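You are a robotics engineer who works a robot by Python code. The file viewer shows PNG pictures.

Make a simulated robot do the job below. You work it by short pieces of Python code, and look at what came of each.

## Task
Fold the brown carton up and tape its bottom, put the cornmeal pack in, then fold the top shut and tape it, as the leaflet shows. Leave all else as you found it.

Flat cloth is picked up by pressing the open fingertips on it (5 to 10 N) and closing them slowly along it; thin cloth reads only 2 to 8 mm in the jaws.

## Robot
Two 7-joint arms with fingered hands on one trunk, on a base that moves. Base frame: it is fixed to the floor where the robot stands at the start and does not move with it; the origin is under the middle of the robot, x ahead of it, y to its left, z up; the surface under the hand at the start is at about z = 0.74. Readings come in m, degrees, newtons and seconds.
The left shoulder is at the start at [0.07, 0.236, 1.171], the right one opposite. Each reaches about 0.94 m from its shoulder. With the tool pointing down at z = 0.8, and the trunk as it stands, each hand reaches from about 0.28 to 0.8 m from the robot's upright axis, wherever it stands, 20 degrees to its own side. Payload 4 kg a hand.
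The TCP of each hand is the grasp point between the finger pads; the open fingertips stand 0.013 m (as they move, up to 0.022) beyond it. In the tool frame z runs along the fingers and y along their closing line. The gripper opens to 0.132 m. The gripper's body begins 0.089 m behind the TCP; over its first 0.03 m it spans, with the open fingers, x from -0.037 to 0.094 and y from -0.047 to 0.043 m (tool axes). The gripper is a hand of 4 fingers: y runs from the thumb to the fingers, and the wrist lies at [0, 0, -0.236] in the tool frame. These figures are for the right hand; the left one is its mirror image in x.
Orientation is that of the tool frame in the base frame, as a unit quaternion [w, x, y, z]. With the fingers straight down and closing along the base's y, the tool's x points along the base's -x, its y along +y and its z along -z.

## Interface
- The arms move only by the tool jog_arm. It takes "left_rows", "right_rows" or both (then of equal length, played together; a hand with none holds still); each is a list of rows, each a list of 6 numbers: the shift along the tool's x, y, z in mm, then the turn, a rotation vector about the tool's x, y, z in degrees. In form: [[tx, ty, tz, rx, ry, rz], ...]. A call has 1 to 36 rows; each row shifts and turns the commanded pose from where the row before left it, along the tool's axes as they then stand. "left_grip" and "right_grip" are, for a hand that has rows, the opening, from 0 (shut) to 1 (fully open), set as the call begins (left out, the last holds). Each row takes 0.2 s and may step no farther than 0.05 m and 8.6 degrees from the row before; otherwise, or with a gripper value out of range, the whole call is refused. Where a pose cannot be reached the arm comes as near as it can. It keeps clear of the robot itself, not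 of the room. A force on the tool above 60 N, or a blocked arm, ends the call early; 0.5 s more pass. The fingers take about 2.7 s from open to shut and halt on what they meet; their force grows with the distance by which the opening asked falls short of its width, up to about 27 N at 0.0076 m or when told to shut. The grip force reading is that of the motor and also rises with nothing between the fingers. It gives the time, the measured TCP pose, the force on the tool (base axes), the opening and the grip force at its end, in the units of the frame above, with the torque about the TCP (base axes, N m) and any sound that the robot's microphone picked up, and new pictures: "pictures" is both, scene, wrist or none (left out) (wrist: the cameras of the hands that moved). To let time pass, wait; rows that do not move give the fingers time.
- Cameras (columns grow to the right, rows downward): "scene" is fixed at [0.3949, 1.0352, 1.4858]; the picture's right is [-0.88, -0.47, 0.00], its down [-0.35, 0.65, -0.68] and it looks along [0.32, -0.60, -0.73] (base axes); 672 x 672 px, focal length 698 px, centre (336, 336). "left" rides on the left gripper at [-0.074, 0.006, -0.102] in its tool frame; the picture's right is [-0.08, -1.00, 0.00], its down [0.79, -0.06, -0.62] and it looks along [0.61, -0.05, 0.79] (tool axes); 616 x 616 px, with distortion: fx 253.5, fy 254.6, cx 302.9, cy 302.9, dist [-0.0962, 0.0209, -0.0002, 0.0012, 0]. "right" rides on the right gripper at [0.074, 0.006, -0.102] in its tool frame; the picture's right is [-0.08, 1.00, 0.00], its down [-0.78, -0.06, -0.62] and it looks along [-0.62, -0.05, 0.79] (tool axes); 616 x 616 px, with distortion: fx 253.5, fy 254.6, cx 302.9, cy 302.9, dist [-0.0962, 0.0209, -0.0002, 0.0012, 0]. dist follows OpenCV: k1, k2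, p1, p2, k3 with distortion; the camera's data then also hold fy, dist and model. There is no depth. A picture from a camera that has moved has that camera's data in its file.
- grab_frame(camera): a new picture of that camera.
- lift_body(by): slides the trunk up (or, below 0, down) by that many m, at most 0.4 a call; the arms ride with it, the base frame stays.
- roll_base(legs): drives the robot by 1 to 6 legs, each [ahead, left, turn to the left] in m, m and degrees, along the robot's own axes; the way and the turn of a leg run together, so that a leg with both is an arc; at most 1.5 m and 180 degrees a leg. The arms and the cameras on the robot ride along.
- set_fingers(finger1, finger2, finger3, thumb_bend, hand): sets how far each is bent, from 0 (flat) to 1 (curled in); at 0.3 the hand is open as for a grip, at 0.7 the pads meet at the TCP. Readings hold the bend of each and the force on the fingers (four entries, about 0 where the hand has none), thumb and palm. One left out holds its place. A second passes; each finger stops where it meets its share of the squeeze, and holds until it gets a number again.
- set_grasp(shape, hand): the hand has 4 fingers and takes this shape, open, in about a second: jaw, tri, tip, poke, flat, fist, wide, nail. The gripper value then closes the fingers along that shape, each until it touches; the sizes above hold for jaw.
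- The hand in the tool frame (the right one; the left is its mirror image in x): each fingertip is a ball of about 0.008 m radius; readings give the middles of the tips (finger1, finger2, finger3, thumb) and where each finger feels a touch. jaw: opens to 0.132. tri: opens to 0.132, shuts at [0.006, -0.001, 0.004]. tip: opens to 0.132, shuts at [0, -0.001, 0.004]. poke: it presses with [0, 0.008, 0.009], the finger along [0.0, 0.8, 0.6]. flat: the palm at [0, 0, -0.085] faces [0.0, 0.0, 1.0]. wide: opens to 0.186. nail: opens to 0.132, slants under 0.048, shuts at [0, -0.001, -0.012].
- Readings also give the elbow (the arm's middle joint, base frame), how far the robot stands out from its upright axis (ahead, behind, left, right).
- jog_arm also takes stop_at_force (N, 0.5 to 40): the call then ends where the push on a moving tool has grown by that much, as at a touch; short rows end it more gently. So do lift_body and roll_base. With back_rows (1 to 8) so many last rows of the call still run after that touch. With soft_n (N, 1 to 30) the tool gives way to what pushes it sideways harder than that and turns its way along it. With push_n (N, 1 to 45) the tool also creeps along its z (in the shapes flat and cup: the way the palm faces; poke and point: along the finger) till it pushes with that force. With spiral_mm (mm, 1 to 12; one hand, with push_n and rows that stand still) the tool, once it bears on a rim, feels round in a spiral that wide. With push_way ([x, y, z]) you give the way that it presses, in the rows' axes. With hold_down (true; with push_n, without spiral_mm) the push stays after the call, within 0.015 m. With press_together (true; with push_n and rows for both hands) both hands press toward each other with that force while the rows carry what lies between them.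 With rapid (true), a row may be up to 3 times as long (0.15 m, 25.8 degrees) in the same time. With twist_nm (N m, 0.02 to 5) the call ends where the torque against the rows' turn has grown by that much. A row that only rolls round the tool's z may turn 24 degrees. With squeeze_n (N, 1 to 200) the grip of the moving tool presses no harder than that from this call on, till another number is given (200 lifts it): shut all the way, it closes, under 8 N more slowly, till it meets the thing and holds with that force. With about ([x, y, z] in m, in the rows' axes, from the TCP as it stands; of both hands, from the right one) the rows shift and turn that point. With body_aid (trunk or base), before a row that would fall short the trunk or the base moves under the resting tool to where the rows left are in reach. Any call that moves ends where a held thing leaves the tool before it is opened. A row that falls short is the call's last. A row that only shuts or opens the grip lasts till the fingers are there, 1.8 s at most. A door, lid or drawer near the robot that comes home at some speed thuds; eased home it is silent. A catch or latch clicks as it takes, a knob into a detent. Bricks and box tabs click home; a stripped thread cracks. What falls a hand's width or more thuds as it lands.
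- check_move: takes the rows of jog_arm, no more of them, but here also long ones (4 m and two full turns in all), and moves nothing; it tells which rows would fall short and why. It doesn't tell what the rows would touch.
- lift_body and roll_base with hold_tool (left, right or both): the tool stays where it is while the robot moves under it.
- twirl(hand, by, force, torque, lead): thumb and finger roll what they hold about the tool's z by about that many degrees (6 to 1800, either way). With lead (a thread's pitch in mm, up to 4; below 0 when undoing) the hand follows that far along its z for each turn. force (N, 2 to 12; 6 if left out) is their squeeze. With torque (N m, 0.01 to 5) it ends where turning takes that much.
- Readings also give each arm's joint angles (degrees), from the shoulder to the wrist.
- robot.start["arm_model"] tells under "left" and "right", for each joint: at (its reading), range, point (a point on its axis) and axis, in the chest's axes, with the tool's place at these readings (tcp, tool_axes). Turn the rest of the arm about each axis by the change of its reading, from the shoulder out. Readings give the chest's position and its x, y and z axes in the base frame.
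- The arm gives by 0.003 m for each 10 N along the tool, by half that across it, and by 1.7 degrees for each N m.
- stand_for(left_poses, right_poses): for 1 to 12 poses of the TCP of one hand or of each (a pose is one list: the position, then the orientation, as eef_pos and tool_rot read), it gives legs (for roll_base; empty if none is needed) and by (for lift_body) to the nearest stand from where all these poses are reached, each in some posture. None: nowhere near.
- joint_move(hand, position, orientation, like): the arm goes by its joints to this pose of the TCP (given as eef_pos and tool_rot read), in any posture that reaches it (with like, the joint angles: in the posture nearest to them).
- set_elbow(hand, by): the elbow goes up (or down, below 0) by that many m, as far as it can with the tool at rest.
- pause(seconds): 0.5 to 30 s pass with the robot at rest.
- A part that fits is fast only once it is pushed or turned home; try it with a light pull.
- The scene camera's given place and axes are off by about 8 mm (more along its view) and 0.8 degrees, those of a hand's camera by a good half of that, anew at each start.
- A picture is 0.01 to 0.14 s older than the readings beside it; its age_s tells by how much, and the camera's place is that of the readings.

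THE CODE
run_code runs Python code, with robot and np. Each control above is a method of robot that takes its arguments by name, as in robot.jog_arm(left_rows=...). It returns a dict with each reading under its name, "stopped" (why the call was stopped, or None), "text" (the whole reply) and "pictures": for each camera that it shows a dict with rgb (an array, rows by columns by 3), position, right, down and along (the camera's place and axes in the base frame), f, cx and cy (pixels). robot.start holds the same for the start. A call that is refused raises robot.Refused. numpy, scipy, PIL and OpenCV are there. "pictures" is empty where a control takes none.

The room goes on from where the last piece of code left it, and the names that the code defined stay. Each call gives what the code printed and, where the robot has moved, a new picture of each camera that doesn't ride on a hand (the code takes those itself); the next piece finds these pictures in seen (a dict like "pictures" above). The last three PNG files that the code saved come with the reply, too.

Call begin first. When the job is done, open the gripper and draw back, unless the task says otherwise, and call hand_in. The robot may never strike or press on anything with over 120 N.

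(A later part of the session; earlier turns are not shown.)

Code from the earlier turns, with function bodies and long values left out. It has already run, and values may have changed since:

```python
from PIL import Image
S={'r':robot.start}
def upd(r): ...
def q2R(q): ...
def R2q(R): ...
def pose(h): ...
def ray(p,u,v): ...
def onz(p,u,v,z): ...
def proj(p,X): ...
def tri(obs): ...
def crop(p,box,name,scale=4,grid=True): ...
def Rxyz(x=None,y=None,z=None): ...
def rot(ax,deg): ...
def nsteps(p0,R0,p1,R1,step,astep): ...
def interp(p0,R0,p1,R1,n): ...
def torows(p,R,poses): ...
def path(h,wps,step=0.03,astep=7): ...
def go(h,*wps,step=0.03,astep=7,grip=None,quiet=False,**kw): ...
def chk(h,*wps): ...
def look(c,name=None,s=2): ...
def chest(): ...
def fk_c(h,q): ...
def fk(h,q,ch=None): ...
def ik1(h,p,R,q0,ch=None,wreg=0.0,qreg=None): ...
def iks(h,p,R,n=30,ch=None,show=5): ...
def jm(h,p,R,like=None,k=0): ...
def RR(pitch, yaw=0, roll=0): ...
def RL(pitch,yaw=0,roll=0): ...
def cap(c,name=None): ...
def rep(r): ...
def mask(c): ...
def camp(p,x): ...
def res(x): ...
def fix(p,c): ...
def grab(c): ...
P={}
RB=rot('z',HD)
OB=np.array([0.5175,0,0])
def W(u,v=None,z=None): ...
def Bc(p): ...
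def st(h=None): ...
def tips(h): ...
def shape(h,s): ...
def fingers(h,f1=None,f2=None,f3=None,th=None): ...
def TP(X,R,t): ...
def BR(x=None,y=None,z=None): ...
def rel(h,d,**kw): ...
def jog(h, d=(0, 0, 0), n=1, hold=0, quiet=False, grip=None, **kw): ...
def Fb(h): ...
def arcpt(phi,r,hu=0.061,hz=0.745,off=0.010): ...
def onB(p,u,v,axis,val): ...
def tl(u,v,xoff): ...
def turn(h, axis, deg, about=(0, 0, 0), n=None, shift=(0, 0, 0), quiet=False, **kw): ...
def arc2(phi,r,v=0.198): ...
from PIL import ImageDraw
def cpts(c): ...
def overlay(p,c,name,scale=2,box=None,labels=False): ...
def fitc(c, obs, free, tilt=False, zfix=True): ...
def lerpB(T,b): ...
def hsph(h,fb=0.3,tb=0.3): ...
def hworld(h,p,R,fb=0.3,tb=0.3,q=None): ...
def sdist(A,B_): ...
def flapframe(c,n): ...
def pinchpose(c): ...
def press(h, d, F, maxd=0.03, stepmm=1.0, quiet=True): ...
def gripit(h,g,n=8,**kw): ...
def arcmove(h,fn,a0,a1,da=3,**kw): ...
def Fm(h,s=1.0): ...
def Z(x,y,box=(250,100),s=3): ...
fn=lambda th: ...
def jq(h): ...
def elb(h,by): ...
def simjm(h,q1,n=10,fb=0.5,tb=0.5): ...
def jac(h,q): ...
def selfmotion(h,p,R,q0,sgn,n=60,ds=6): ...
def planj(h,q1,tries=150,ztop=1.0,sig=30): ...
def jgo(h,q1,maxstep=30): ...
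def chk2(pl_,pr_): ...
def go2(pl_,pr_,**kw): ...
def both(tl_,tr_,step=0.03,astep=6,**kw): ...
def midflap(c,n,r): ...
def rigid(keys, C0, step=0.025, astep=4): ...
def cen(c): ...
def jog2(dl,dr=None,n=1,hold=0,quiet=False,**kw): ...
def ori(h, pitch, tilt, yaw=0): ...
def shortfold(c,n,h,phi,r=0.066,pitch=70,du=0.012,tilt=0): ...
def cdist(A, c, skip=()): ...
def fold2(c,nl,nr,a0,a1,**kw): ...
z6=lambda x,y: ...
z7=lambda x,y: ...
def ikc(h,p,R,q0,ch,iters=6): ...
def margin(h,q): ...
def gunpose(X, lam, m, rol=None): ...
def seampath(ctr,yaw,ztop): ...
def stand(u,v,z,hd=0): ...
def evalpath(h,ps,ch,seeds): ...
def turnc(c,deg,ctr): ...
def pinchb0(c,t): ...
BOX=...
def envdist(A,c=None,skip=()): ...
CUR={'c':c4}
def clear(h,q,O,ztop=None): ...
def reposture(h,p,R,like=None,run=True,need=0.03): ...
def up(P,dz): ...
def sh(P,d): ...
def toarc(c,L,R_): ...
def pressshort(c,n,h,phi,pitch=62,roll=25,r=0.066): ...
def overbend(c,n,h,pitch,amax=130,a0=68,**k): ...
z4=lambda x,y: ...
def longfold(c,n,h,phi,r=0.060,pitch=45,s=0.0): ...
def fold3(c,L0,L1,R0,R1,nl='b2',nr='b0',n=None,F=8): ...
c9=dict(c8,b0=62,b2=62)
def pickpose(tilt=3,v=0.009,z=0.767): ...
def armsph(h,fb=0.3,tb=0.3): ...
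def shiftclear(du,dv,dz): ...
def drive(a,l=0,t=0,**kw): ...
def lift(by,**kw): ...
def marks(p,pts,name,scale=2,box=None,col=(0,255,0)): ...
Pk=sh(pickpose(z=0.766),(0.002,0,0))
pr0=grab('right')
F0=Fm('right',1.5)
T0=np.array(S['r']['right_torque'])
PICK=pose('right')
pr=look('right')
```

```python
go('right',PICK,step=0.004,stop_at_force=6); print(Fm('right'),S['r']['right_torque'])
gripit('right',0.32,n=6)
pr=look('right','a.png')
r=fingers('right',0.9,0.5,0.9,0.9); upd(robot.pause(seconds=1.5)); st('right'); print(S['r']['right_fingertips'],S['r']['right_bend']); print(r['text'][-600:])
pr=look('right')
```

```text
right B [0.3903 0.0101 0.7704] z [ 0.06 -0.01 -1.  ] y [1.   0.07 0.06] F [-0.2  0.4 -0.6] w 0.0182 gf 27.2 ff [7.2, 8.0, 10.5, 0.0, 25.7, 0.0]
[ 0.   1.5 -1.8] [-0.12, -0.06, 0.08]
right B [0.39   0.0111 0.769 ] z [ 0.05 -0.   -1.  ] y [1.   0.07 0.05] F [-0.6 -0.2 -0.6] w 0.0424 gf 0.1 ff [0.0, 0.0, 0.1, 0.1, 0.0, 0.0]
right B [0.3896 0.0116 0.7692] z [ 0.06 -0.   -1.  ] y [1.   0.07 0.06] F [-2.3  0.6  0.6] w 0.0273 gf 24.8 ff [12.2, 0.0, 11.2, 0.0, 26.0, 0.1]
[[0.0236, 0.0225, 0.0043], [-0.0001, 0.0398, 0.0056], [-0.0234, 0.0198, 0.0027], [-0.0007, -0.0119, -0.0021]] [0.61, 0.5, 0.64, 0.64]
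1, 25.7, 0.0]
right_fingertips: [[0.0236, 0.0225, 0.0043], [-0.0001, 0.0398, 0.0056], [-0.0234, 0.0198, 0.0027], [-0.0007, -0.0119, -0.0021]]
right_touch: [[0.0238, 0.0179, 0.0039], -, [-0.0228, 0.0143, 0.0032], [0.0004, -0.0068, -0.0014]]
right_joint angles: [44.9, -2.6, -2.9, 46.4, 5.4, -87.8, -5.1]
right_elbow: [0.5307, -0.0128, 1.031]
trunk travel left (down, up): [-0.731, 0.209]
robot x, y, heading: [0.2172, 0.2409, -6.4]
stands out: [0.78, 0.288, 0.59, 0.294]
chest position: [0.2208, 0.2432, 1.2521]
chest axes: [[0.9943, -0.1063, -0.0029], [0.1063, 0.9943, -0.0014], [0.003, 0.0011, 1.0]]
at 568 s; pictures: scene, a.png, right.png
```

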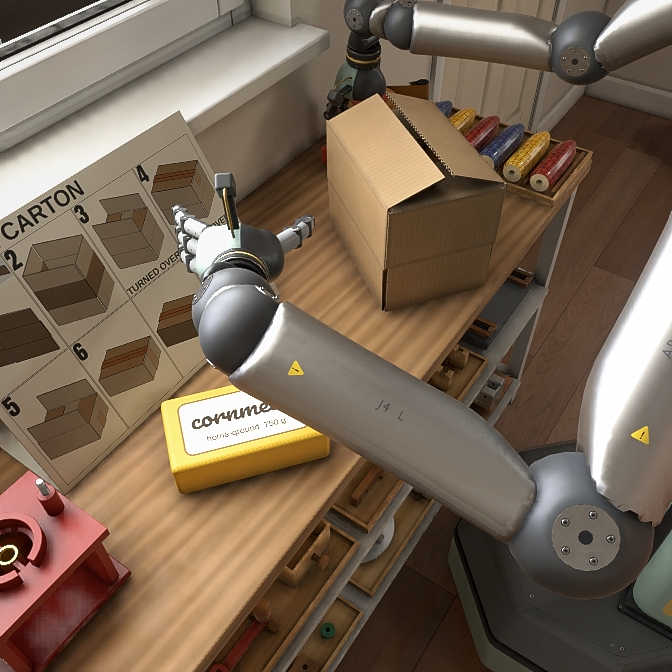

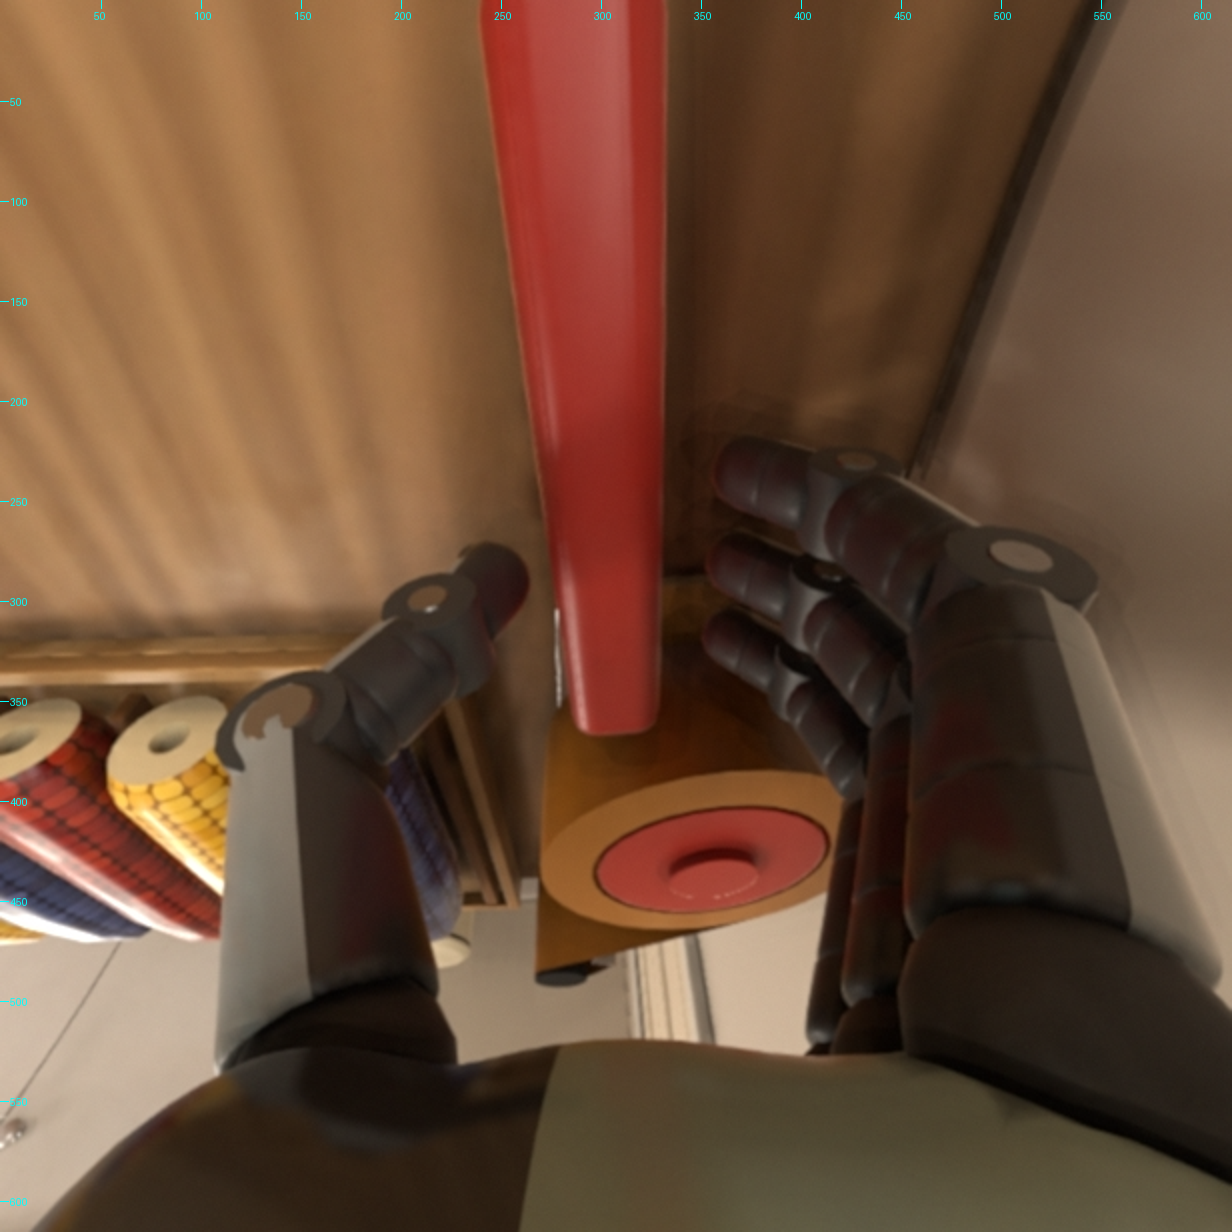

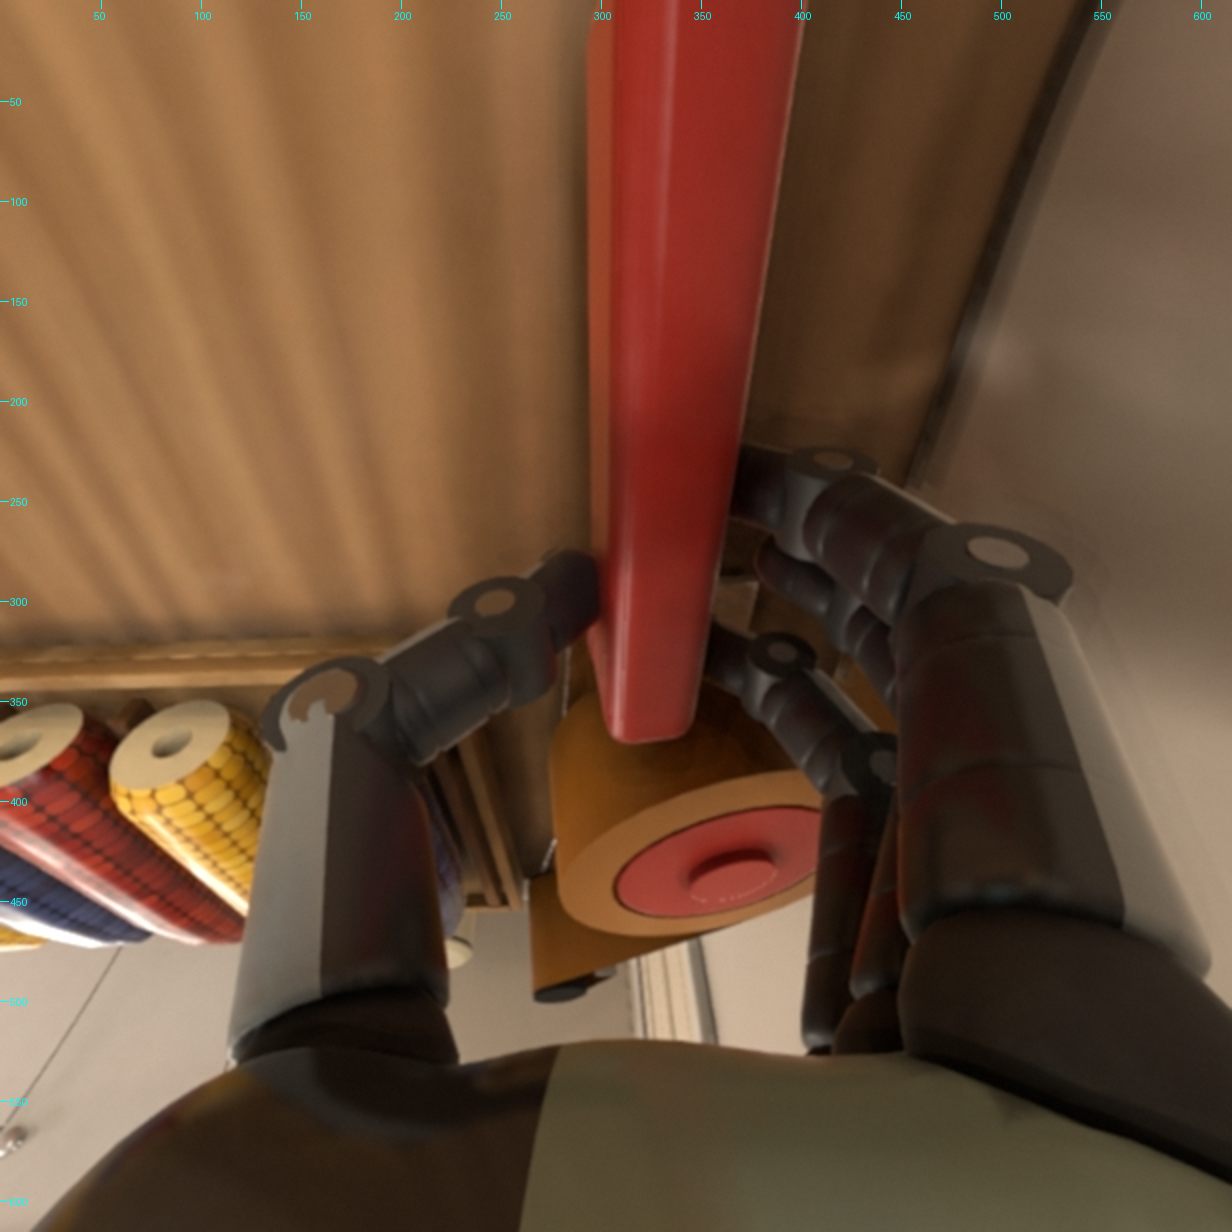

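```python
import inspect, time
ps=look('scene','s.png',2)
pr=look('right','r.png',2)
pl=look('left','l.png',2)
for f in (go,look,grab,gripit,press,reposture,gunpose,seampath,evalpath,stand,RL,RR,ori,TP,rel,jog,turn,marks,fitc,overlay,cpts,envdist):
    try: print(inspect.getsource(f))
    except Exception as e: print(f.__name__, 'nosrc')
print(c9); print(BOX)
```

```text
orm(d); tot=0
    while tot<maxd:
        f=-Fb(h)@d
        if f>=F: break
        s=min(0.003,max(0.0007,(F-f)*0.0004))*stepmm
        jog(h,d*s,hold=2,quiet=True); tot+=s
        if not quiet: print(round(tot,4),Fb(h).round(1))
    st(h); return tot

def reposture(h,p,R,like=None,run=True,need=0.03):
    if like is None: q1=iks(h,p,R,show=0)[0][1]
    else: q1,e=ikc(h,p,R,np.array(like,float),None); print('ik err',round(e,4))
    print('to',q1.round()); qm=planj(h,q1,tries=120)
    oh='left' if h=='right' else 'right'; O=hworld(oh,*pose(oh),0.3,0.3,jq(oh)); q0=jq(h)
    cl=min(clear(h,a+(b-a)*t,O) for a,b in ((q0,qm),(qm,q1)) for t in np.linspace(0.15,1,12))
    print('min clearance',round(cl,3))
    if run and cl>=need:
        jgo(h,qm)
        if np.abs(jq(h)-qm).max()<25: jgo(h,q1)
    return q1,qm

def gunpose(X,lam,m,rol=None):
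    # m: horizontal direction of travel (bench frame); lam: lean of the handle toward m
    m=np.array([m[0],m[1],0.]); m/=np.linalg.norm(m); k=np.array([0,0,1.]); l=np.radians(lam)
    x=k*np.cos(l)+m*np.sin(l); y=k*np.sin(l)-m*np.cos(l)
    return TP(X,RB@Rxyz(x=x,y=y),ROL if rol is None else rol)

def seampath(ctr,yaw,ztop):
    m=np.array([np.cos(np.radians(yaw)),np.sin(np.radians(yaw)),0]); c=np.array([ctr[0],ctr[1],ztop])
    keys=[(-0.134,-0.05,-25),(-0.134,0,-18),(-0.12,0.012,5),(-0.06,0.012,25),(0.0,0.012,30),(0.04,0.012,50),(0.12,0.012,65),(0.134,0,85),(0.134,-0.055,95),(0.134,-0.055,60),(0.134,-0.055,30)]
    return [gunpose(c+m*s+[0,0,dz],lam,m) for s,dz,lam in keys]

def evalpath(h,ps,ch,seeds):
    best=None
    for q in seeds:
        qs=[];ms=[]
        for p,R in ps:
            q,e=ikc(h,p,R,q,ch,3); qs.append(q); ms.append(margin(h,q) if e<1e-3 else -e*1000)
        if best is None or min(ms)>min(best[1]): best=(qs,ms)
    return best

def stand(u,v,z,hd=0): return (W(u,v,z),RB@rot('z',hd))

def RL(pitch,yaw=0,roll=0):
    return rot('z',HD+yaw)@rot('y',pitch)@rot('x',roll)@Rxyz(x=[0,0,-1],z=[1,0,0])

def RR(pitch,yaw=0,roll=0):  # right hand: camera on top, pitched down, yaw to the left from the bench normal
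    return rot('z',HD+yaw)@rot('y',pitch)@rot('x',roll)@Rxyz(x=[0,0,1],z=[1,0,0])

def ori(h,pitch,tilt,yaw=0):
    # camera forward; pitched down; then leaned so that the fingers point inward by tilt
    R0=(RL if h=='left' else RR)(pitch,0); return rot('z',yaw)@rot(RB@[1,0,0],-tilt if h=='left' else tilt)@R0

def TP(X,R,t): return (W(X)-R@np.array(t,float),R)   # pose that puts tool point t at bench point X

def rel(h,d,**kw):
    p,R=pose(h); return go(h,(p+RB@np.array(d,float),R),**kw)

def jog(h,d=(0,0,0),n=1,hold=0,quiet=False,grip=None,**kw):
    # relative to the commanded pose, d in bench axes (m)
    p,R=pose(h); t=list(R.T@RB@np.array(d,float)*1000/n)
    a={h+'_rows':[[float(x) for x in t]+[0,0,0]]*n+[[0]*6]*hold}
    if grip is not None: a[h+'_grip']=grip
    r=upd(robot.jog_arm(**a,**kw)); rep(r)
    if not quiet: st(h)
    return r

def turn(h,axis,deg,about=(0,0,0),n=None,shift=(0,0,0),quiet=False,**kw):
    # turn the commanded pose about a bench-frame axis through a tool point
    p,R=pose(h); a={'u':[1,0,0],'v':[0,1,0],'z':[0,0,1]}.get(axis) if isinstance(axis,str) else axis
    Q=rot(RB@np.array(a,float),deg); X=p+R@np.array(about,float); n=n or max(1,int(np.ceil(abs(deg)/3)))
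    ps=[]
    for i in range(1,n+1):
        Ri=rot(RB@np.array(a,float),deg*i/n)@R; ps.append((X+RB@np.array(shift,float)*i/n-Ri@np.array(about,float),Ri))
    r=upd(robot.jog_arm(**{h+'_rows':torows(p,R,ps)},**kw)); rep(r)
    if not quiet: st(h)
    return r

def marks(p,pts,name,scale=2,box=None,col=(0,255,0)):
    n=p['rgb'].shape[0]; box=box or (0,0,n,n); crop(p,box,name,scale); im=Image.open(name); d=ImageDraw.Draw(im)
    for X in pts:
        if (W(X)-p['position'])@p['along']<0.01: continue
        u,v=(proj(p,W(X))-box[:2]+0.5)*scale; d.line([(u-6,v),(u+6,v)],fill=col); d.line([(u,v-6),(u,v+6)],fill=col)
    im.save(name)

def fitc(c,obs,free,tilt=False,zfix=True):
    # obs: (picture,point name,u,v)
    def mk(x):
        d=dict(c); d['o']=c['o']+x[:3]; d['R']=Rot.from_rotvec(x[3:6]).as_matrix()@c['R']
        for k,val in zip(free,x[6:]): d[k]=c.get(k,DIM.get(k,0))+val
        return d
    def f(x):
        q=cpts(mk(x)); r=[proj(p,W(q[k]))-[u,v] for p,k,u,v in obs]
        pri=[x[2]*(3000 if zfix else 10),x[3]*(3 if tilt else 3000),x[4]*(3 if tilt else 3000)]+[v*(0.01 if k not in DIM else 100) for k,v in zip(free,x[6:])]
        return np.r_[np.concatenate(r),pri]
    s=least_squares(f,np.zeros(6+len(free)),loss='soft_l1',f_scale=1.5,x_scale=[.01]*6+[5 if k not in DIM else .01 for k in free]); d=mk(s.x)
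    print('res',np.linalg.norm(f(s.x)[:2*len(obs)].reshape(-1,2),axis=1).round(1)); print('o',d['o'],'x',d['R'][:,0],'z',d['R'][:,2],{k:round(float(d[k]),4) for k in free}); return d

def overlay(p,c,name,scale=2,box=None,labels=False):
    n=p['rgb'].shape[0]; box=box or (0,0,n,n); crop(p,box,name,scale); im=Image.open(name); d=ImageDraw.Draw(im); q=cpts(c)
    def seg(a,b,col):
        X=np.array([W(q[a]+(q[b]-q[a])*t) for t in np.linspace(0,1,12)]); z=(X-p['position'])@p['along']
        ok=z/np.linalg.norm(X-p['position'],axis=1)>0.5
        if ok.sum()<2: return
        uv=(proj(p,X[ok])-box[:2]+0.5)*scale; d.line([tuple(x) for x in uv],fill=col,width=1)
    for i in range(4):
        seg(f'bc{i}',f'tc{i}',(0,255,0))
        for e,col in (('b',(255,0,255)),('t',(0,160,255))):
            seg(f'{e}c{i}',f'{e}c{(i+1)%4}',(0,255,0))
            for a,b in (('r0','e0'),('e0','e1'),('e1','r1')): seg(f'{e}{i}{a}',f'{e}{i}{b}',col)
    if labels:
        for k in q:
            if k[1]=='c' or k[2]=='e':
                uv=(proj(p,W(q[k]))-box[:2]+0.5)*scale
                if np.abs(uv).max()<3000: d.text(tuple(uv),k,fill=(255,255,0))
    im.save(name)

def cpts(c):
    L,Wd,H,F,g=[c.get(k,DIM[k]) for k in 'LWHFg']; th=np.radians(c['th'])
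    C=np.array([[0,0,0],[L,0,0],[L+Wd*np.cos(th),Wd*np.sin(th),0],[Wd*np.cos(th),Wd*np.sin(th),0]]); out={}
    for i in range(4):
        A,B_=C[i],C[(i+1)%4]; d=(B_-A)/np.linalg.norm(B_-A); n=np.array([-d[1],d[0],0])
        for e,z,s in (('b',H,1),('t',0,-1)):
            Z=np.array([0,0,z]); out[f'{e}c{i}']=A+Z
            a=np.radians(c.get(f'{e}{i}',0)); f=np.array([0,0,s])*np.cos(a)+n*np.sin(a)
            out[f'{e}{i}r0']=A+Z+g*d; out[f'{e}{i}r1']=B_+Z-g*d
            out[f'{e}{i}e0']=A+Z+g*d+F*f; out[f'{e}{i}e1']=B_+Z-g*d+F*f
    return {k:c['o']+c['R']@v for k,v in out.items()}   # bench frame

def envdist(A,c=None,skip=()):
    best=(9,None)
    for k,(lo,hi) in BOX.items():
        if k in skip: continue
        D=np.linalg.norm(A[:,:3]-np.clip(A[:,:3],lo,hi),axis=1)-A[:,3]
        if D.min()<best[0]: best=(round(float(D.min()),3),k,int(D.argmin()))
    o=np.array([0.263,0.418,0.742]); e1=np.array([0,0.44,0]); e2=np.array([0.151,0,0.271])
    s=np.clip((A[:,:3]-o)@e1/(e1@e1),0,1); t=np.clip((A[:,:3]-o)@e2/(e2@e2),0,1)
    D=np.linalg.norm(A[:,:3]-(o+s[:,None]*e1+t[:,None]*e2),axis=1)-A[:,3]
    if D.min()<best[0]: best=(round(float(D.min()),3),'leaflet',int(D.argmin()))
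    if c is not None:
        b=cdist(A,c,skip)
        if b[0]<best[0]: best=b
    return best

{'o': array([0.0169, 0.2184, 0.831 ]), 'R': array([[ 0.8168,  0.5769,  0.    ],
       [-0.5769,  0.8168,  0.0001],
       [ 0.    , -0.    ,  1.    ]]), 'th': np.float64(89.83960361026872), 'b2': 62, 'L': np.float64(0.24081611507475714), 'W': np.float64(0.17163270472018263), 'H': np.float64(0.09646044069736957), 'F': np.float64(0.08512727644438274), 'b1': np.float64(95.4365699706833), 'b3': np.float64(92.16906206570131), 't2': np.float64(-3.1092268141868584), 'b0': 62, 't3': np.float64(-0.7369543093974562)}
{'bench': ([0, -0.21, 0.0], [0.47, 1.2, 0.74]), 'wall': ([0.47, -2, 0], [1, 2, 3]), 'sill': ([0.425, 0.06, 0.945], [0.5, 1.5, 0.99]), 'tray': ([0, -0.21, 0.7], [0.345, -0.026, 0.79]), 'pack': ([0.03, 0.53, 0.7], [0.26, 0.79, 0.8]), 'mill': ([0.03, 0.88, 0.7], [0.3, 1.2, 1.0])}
at 568 s; pictures: s.png, r.png, l.png
```

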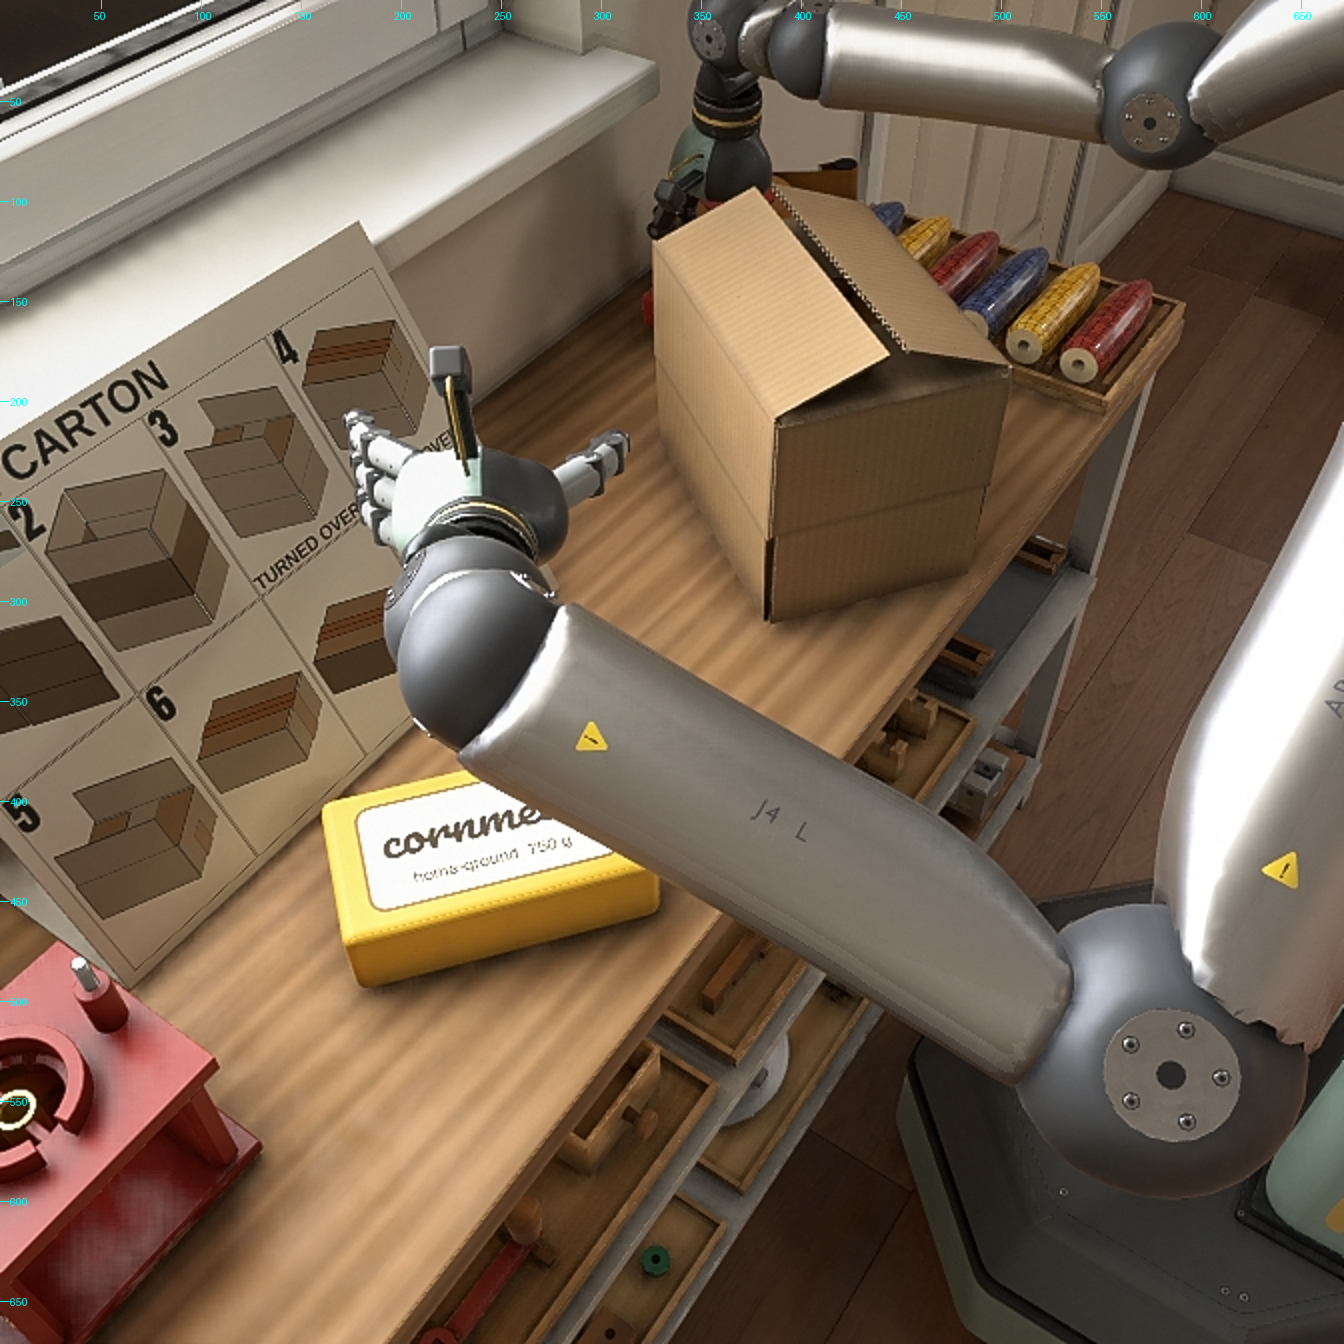

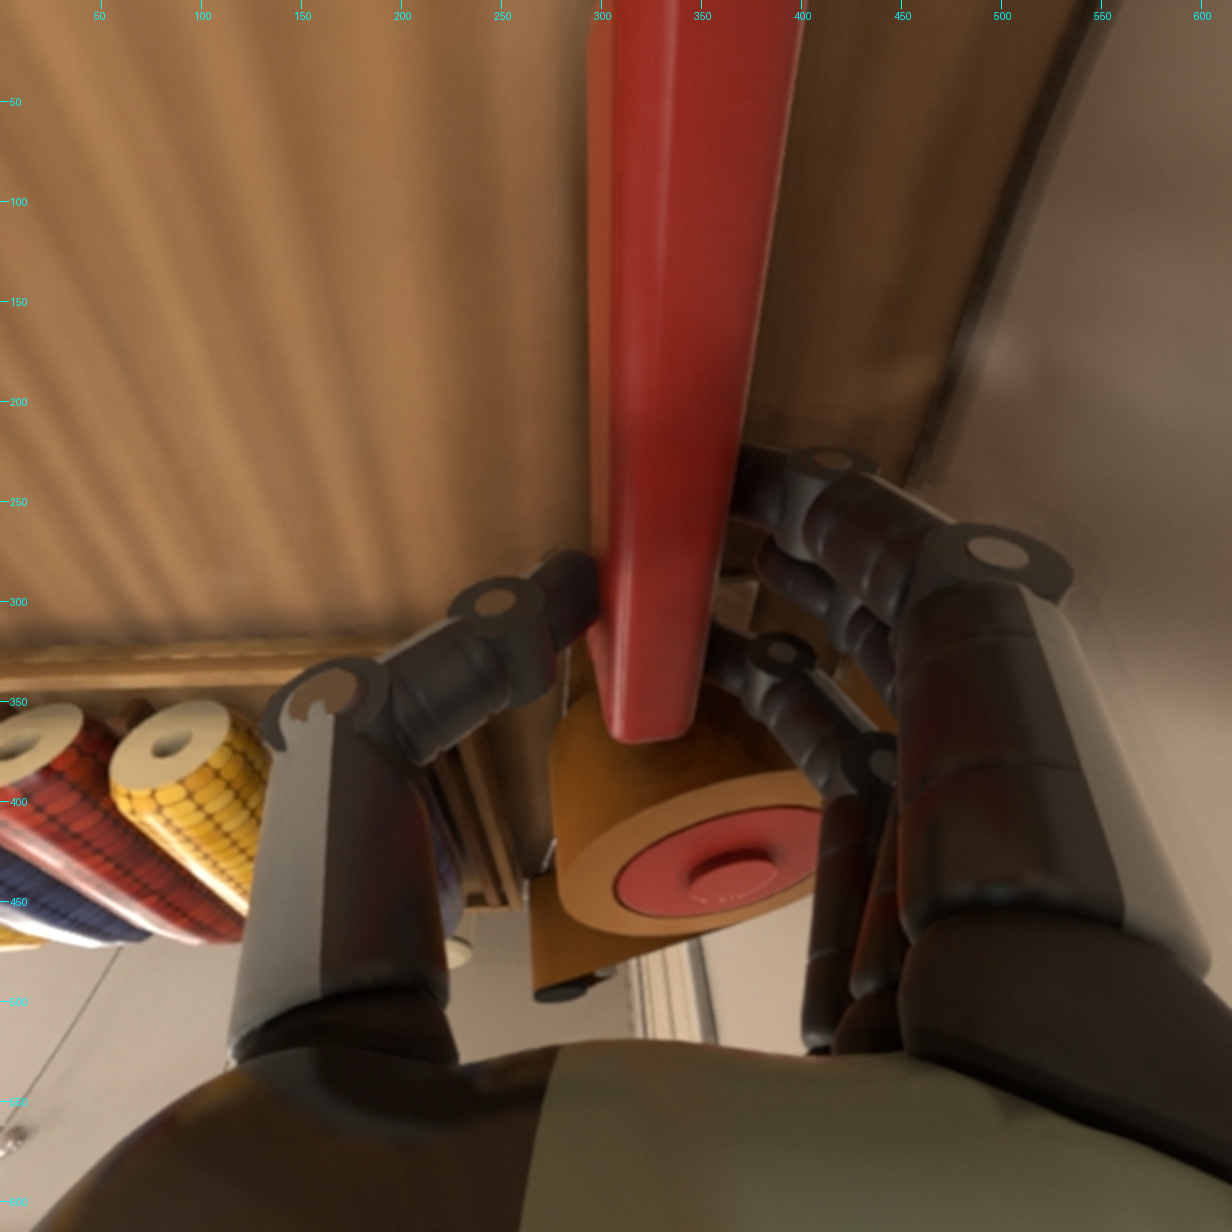

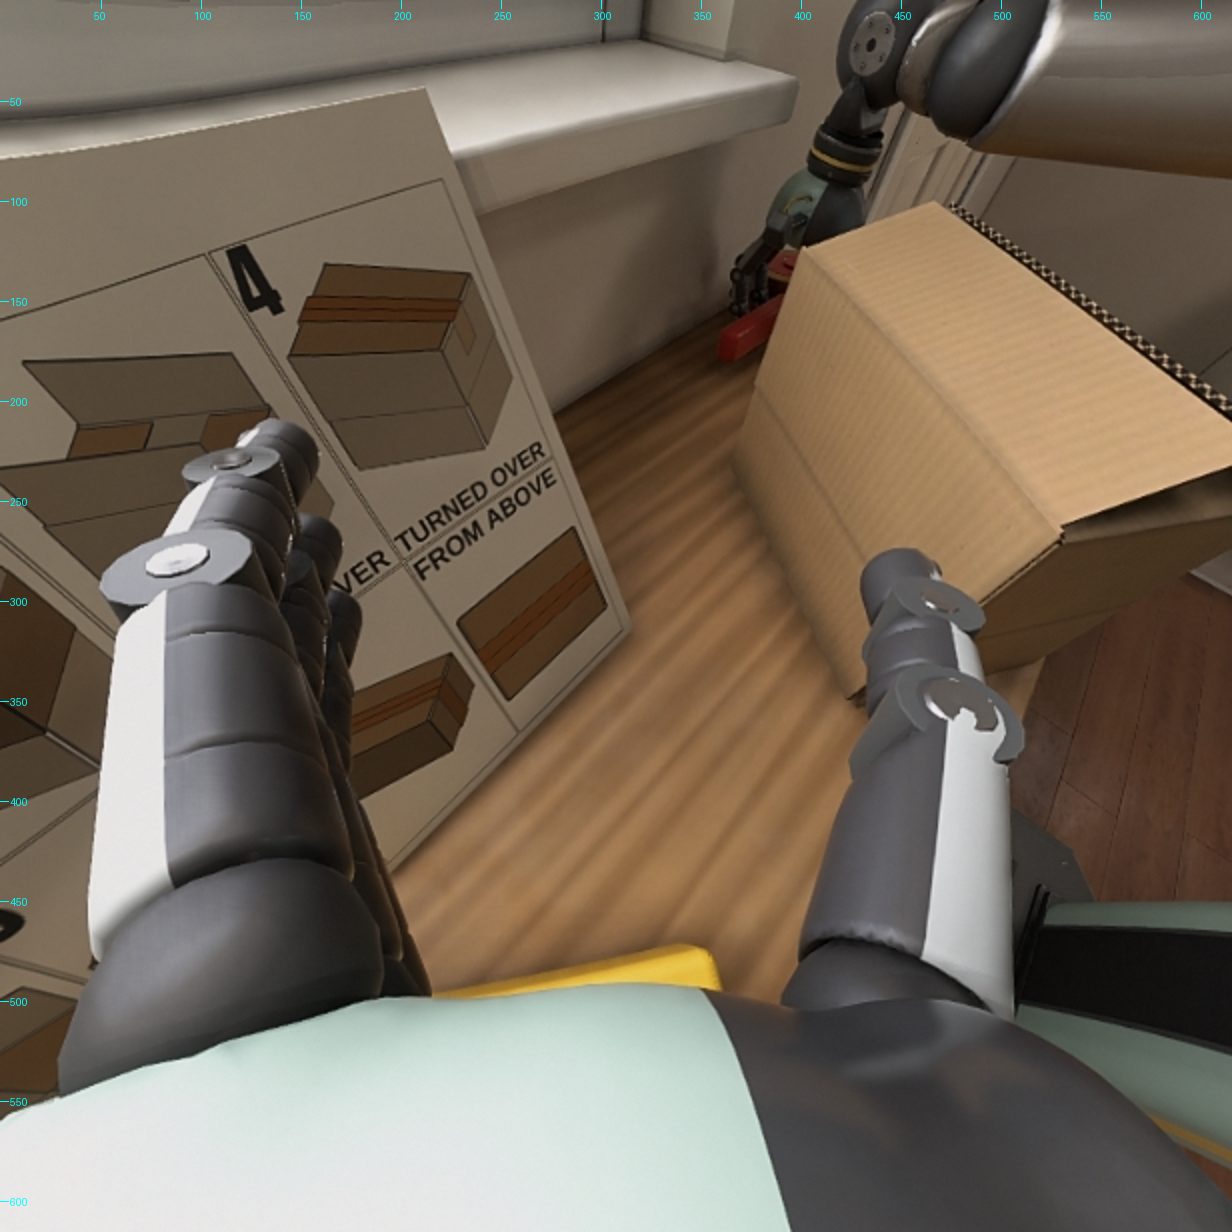

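```python
gripit('right',0.34)
st('right'); print(Bc(pose('right')[0]), (RB.T@pose('right')[1]).round(3))
pr0=look('right','r.png',2)
```

```text
right B [0.39   0.0112 0.7689] z [ 0.06 -0.   -1.  ] y [1.   0.07 0.06] F [-0.   1.2 -0.1] w 0.0445 gf 0.0 ff [0.0, 0.0, 0.0, 0.0, 0.0, 0.1]
right B [0.39   0.0112 0.7689] z [ 0.06 -0.   -1.  ] y [1.   0.07 0.06] F [-0.   1.2 -0.1] w 0.0445 gf 0.0 ff [0.0, 0.0, 0.0, 0.0, 0.0, 0.1]
[0.39   0.0112 0.7689] [[-0.074  0.996  0.056]
 [ 0.997  0.075 -0.005]
 [-0.009  0.055 -0.998]]
at 570 s; pictures: scene, r.png
```

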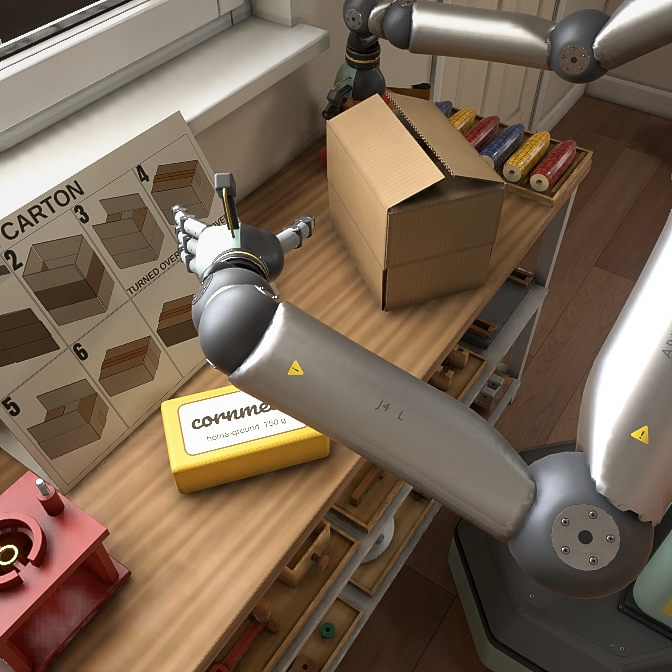

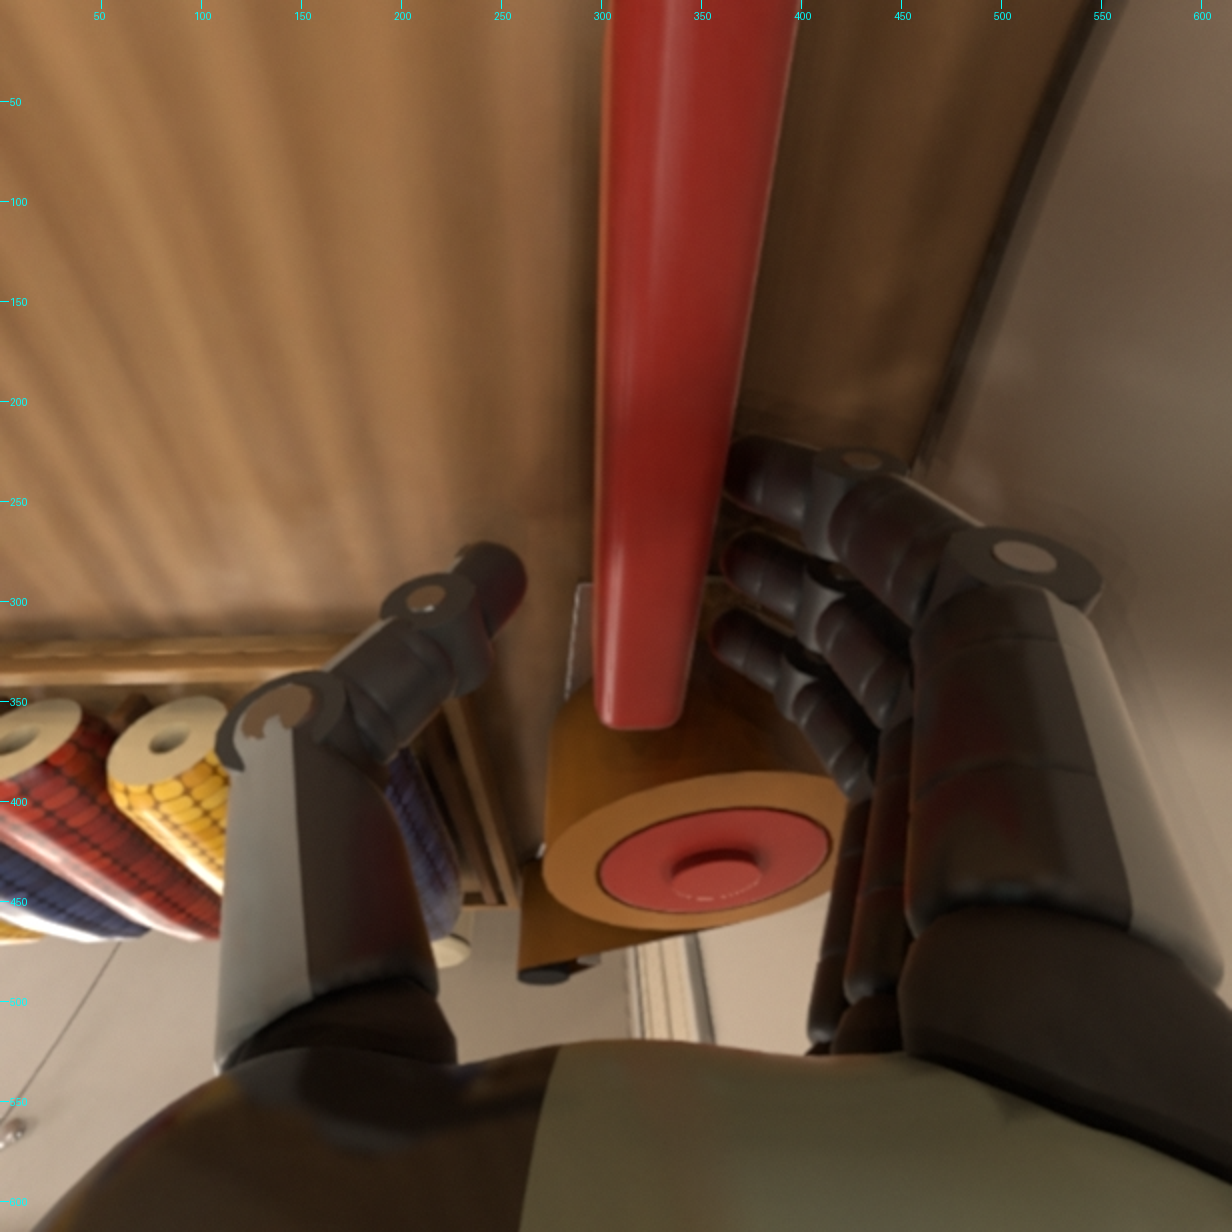

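```python
jog('right',(0.003,-0.003,-0.001),n=2,hold=1)
gripit('right',0.0,n=6)
print(S['r']['right_fingertips'],S['r'].get('right_touch'),S['r']['right_bend'],S['r']['right_torque'])
fingers('right',None,0.55,None,None)
st('right');print(S['r']['right_fingertips'],S['r'].get('right_touch'),S['r']['right_bend'],S['r']['right_torque'])
pr1=look('right','r.png',2)
```

```text
right B [0.3911 0.008  0.7662] z [ 0.05 -0.   -1.  ] y [1.   0.07 0.05] F [-0.4  0.2 -0.1] w 0.0441 gf 0.0 ff [0.0, 0.0, 0.0, 0.0, 0.0, 0.0]
right B [0.3909 0.0084 0.7661] z [ 0.05 -0.01 -1.  ] y [1.   0.07 0.05] F [-0.2  0.2 -0.2] w 0.0178 gf 26.8 ff [7.5, 8.7, 7.2, 0.0, 24.0, 0.0]
[[0.0232, 0.0183, 0.0053], [0.0006, 0.016, 0.0051], [-0.0233, 0.0149, 0.0043], [0.0001, -0.0168, 0.003]] [[0.0244, 0.0129, 0.0052], [-0.0001, 0.0119, 0.0047], [-0.0236, 0.0098, 0.0049], [-0.0012, -0.0115, 0.0032]] [0.63, 0.65, 0.66, 0.65] [0.0, -0.02, -0.03]
right B [0.3911 0.0084 0.7666] z [ 0.06 -0.   -1.  ] y [1.   0.07 0.06] F [-1.9  0.4  0.2] w 0.0276 gf 21.7 ff [10.7, 0.0, 10.5, 0.1, 22.2, 0.1]
[[0.0232, 0.0205, 0.0043], [-0.0004, 0.0324, 0.0054], [-0.0231, 0.0171, 0.0046], [-0.0007, -0.0152, 0.0023]] [[0.0238, 0.0158, 0.0054], None, [-0.0228, 0.0107, 0.0047], [-0.0015, -0.0075, 0.0033]] [0.62, 0.55, 0.65, 0.66] [0.0, -0.06, -0.09]
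at 574 s; pictures: scene, r.png
```

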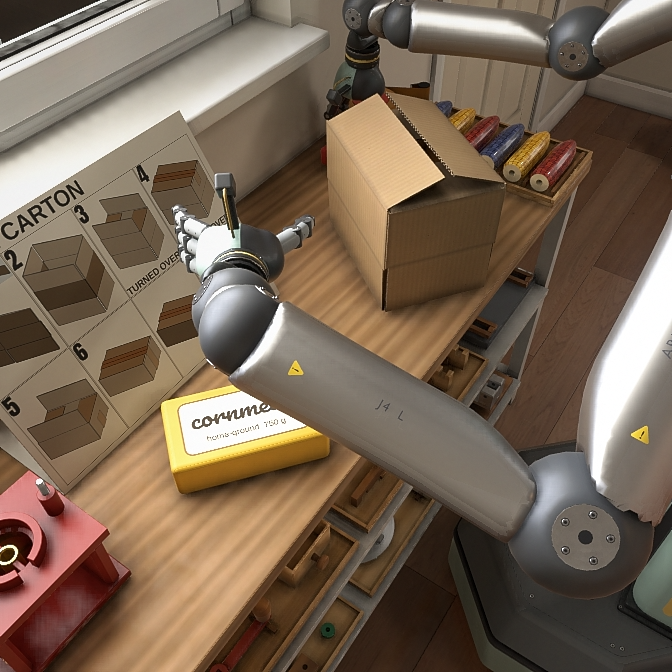

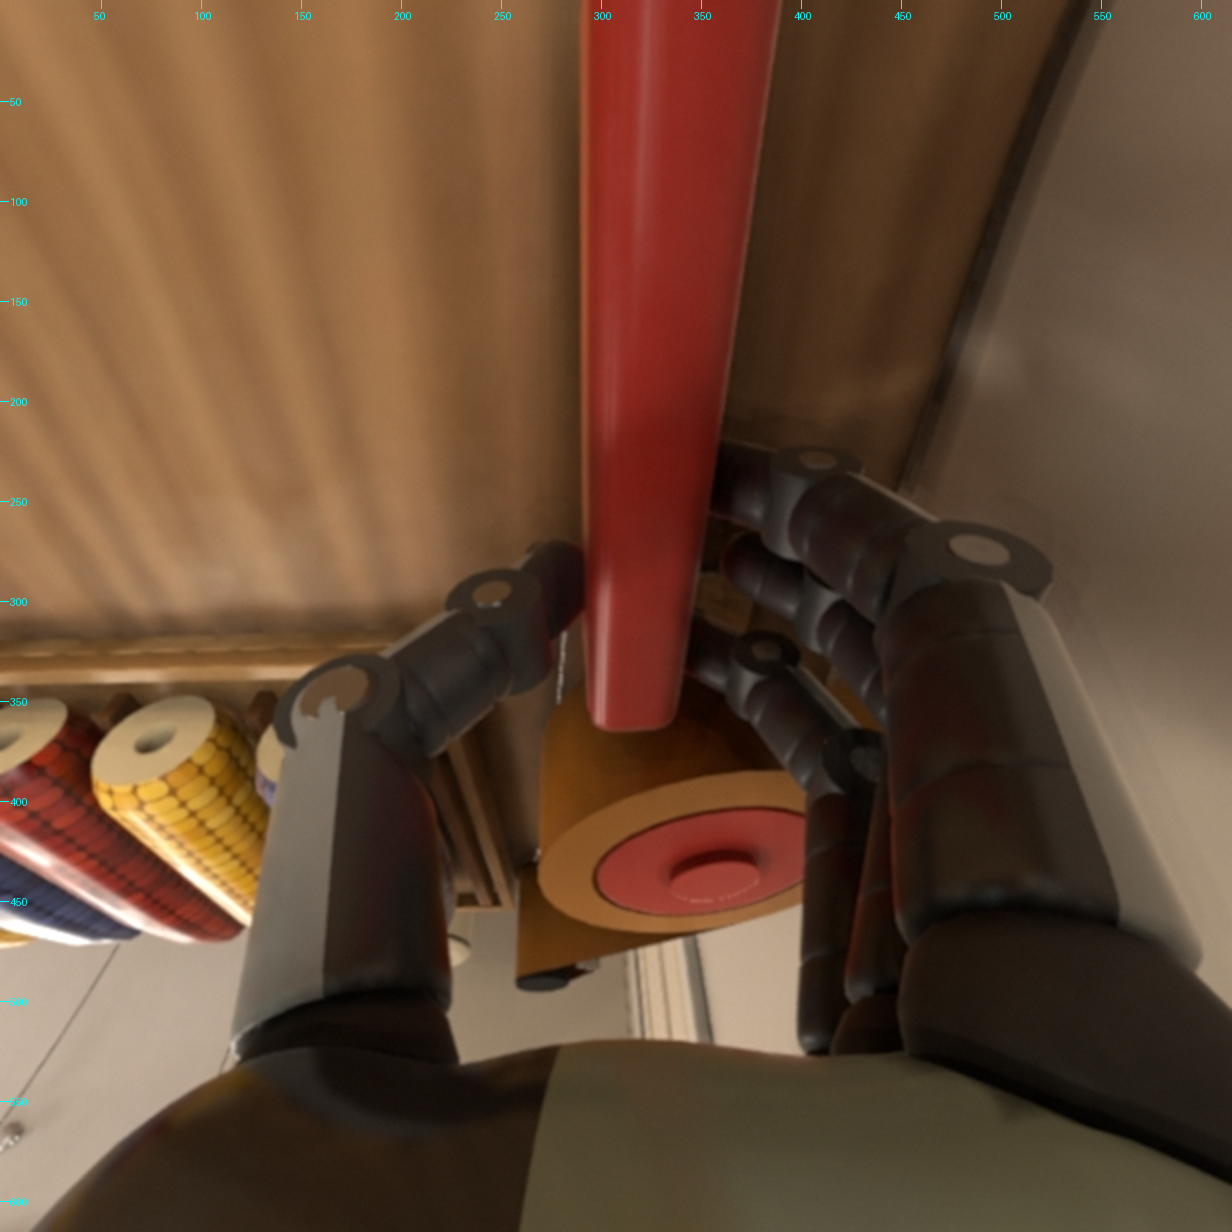

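```python
PICK2=pose('right')
for i in range(4):
    jog('right',(-0.0005,0,0.004),n=1,hold=2,quiet=True)
    r=S['r']; print(Bc(pose('right')[0]).round(4),Fb('right').round(1),(RB.T@r['right_torque']).round(2),r['right_finger forces'],r['right_fingertips'])
pr2=look('right','r.png',2)
```

```text
[0.3924 0.0064 0.7706] [-0.1 -0.2 -1.3] [ 0.08  0.01 -0.02] [10.8, 0.0, 10.5, 0.0, 21.7, 0.0] [[0.0232, 0.0205, 0.0043], [-0.0008, 0.0332, 0.0048], [-0.0231, 0.0171, 0.0046], [-0.0002, -0.0137, 0.0019]]
[0.3912 0.0074 0.775 ] [-1.1  0.2 -2.9] [ 0.13 -0.02 -0.03] [11.0, 0.1, 10.1, 0.1, 21.6, 0.0] [[0.0232, 0.0205, 0.0043], [-0.0008, 0.0332, 0.0048], [-0.0234, 0.0181, 0.0046], [-0.0002, -0.0137, 0.0019]]
[0.391  0.0071 0.778 ] [-1.3  0.5 -3.6] [ 0.24  0.04 -0.04] [11.0, 0.1, 9.8, 0.0, 21.6, 0.1] [[0.0232, 0.0205, 0.0043], [-0.0008, 0.0332, 0.0048], [-0.0229, 0.0187, 0.0053], [-0.0002, -0.0137, 0.0019]]
[0.389  0.0083 0.7837] [-0.7  0.1 -3.6] [ 0.27  0.06 -0.05] [10.7, 0.1, 10.3, 0.0, 21.3, 0.0] [[0.023, 0.0218, 0.0049], [-0.0008, 0.0332, 0.0048], [-0.0229, 0.0187, 0.0053], [-0.0002, -0.0137, 0.0019]]
at 577 s; pictures: scene, r.png
```

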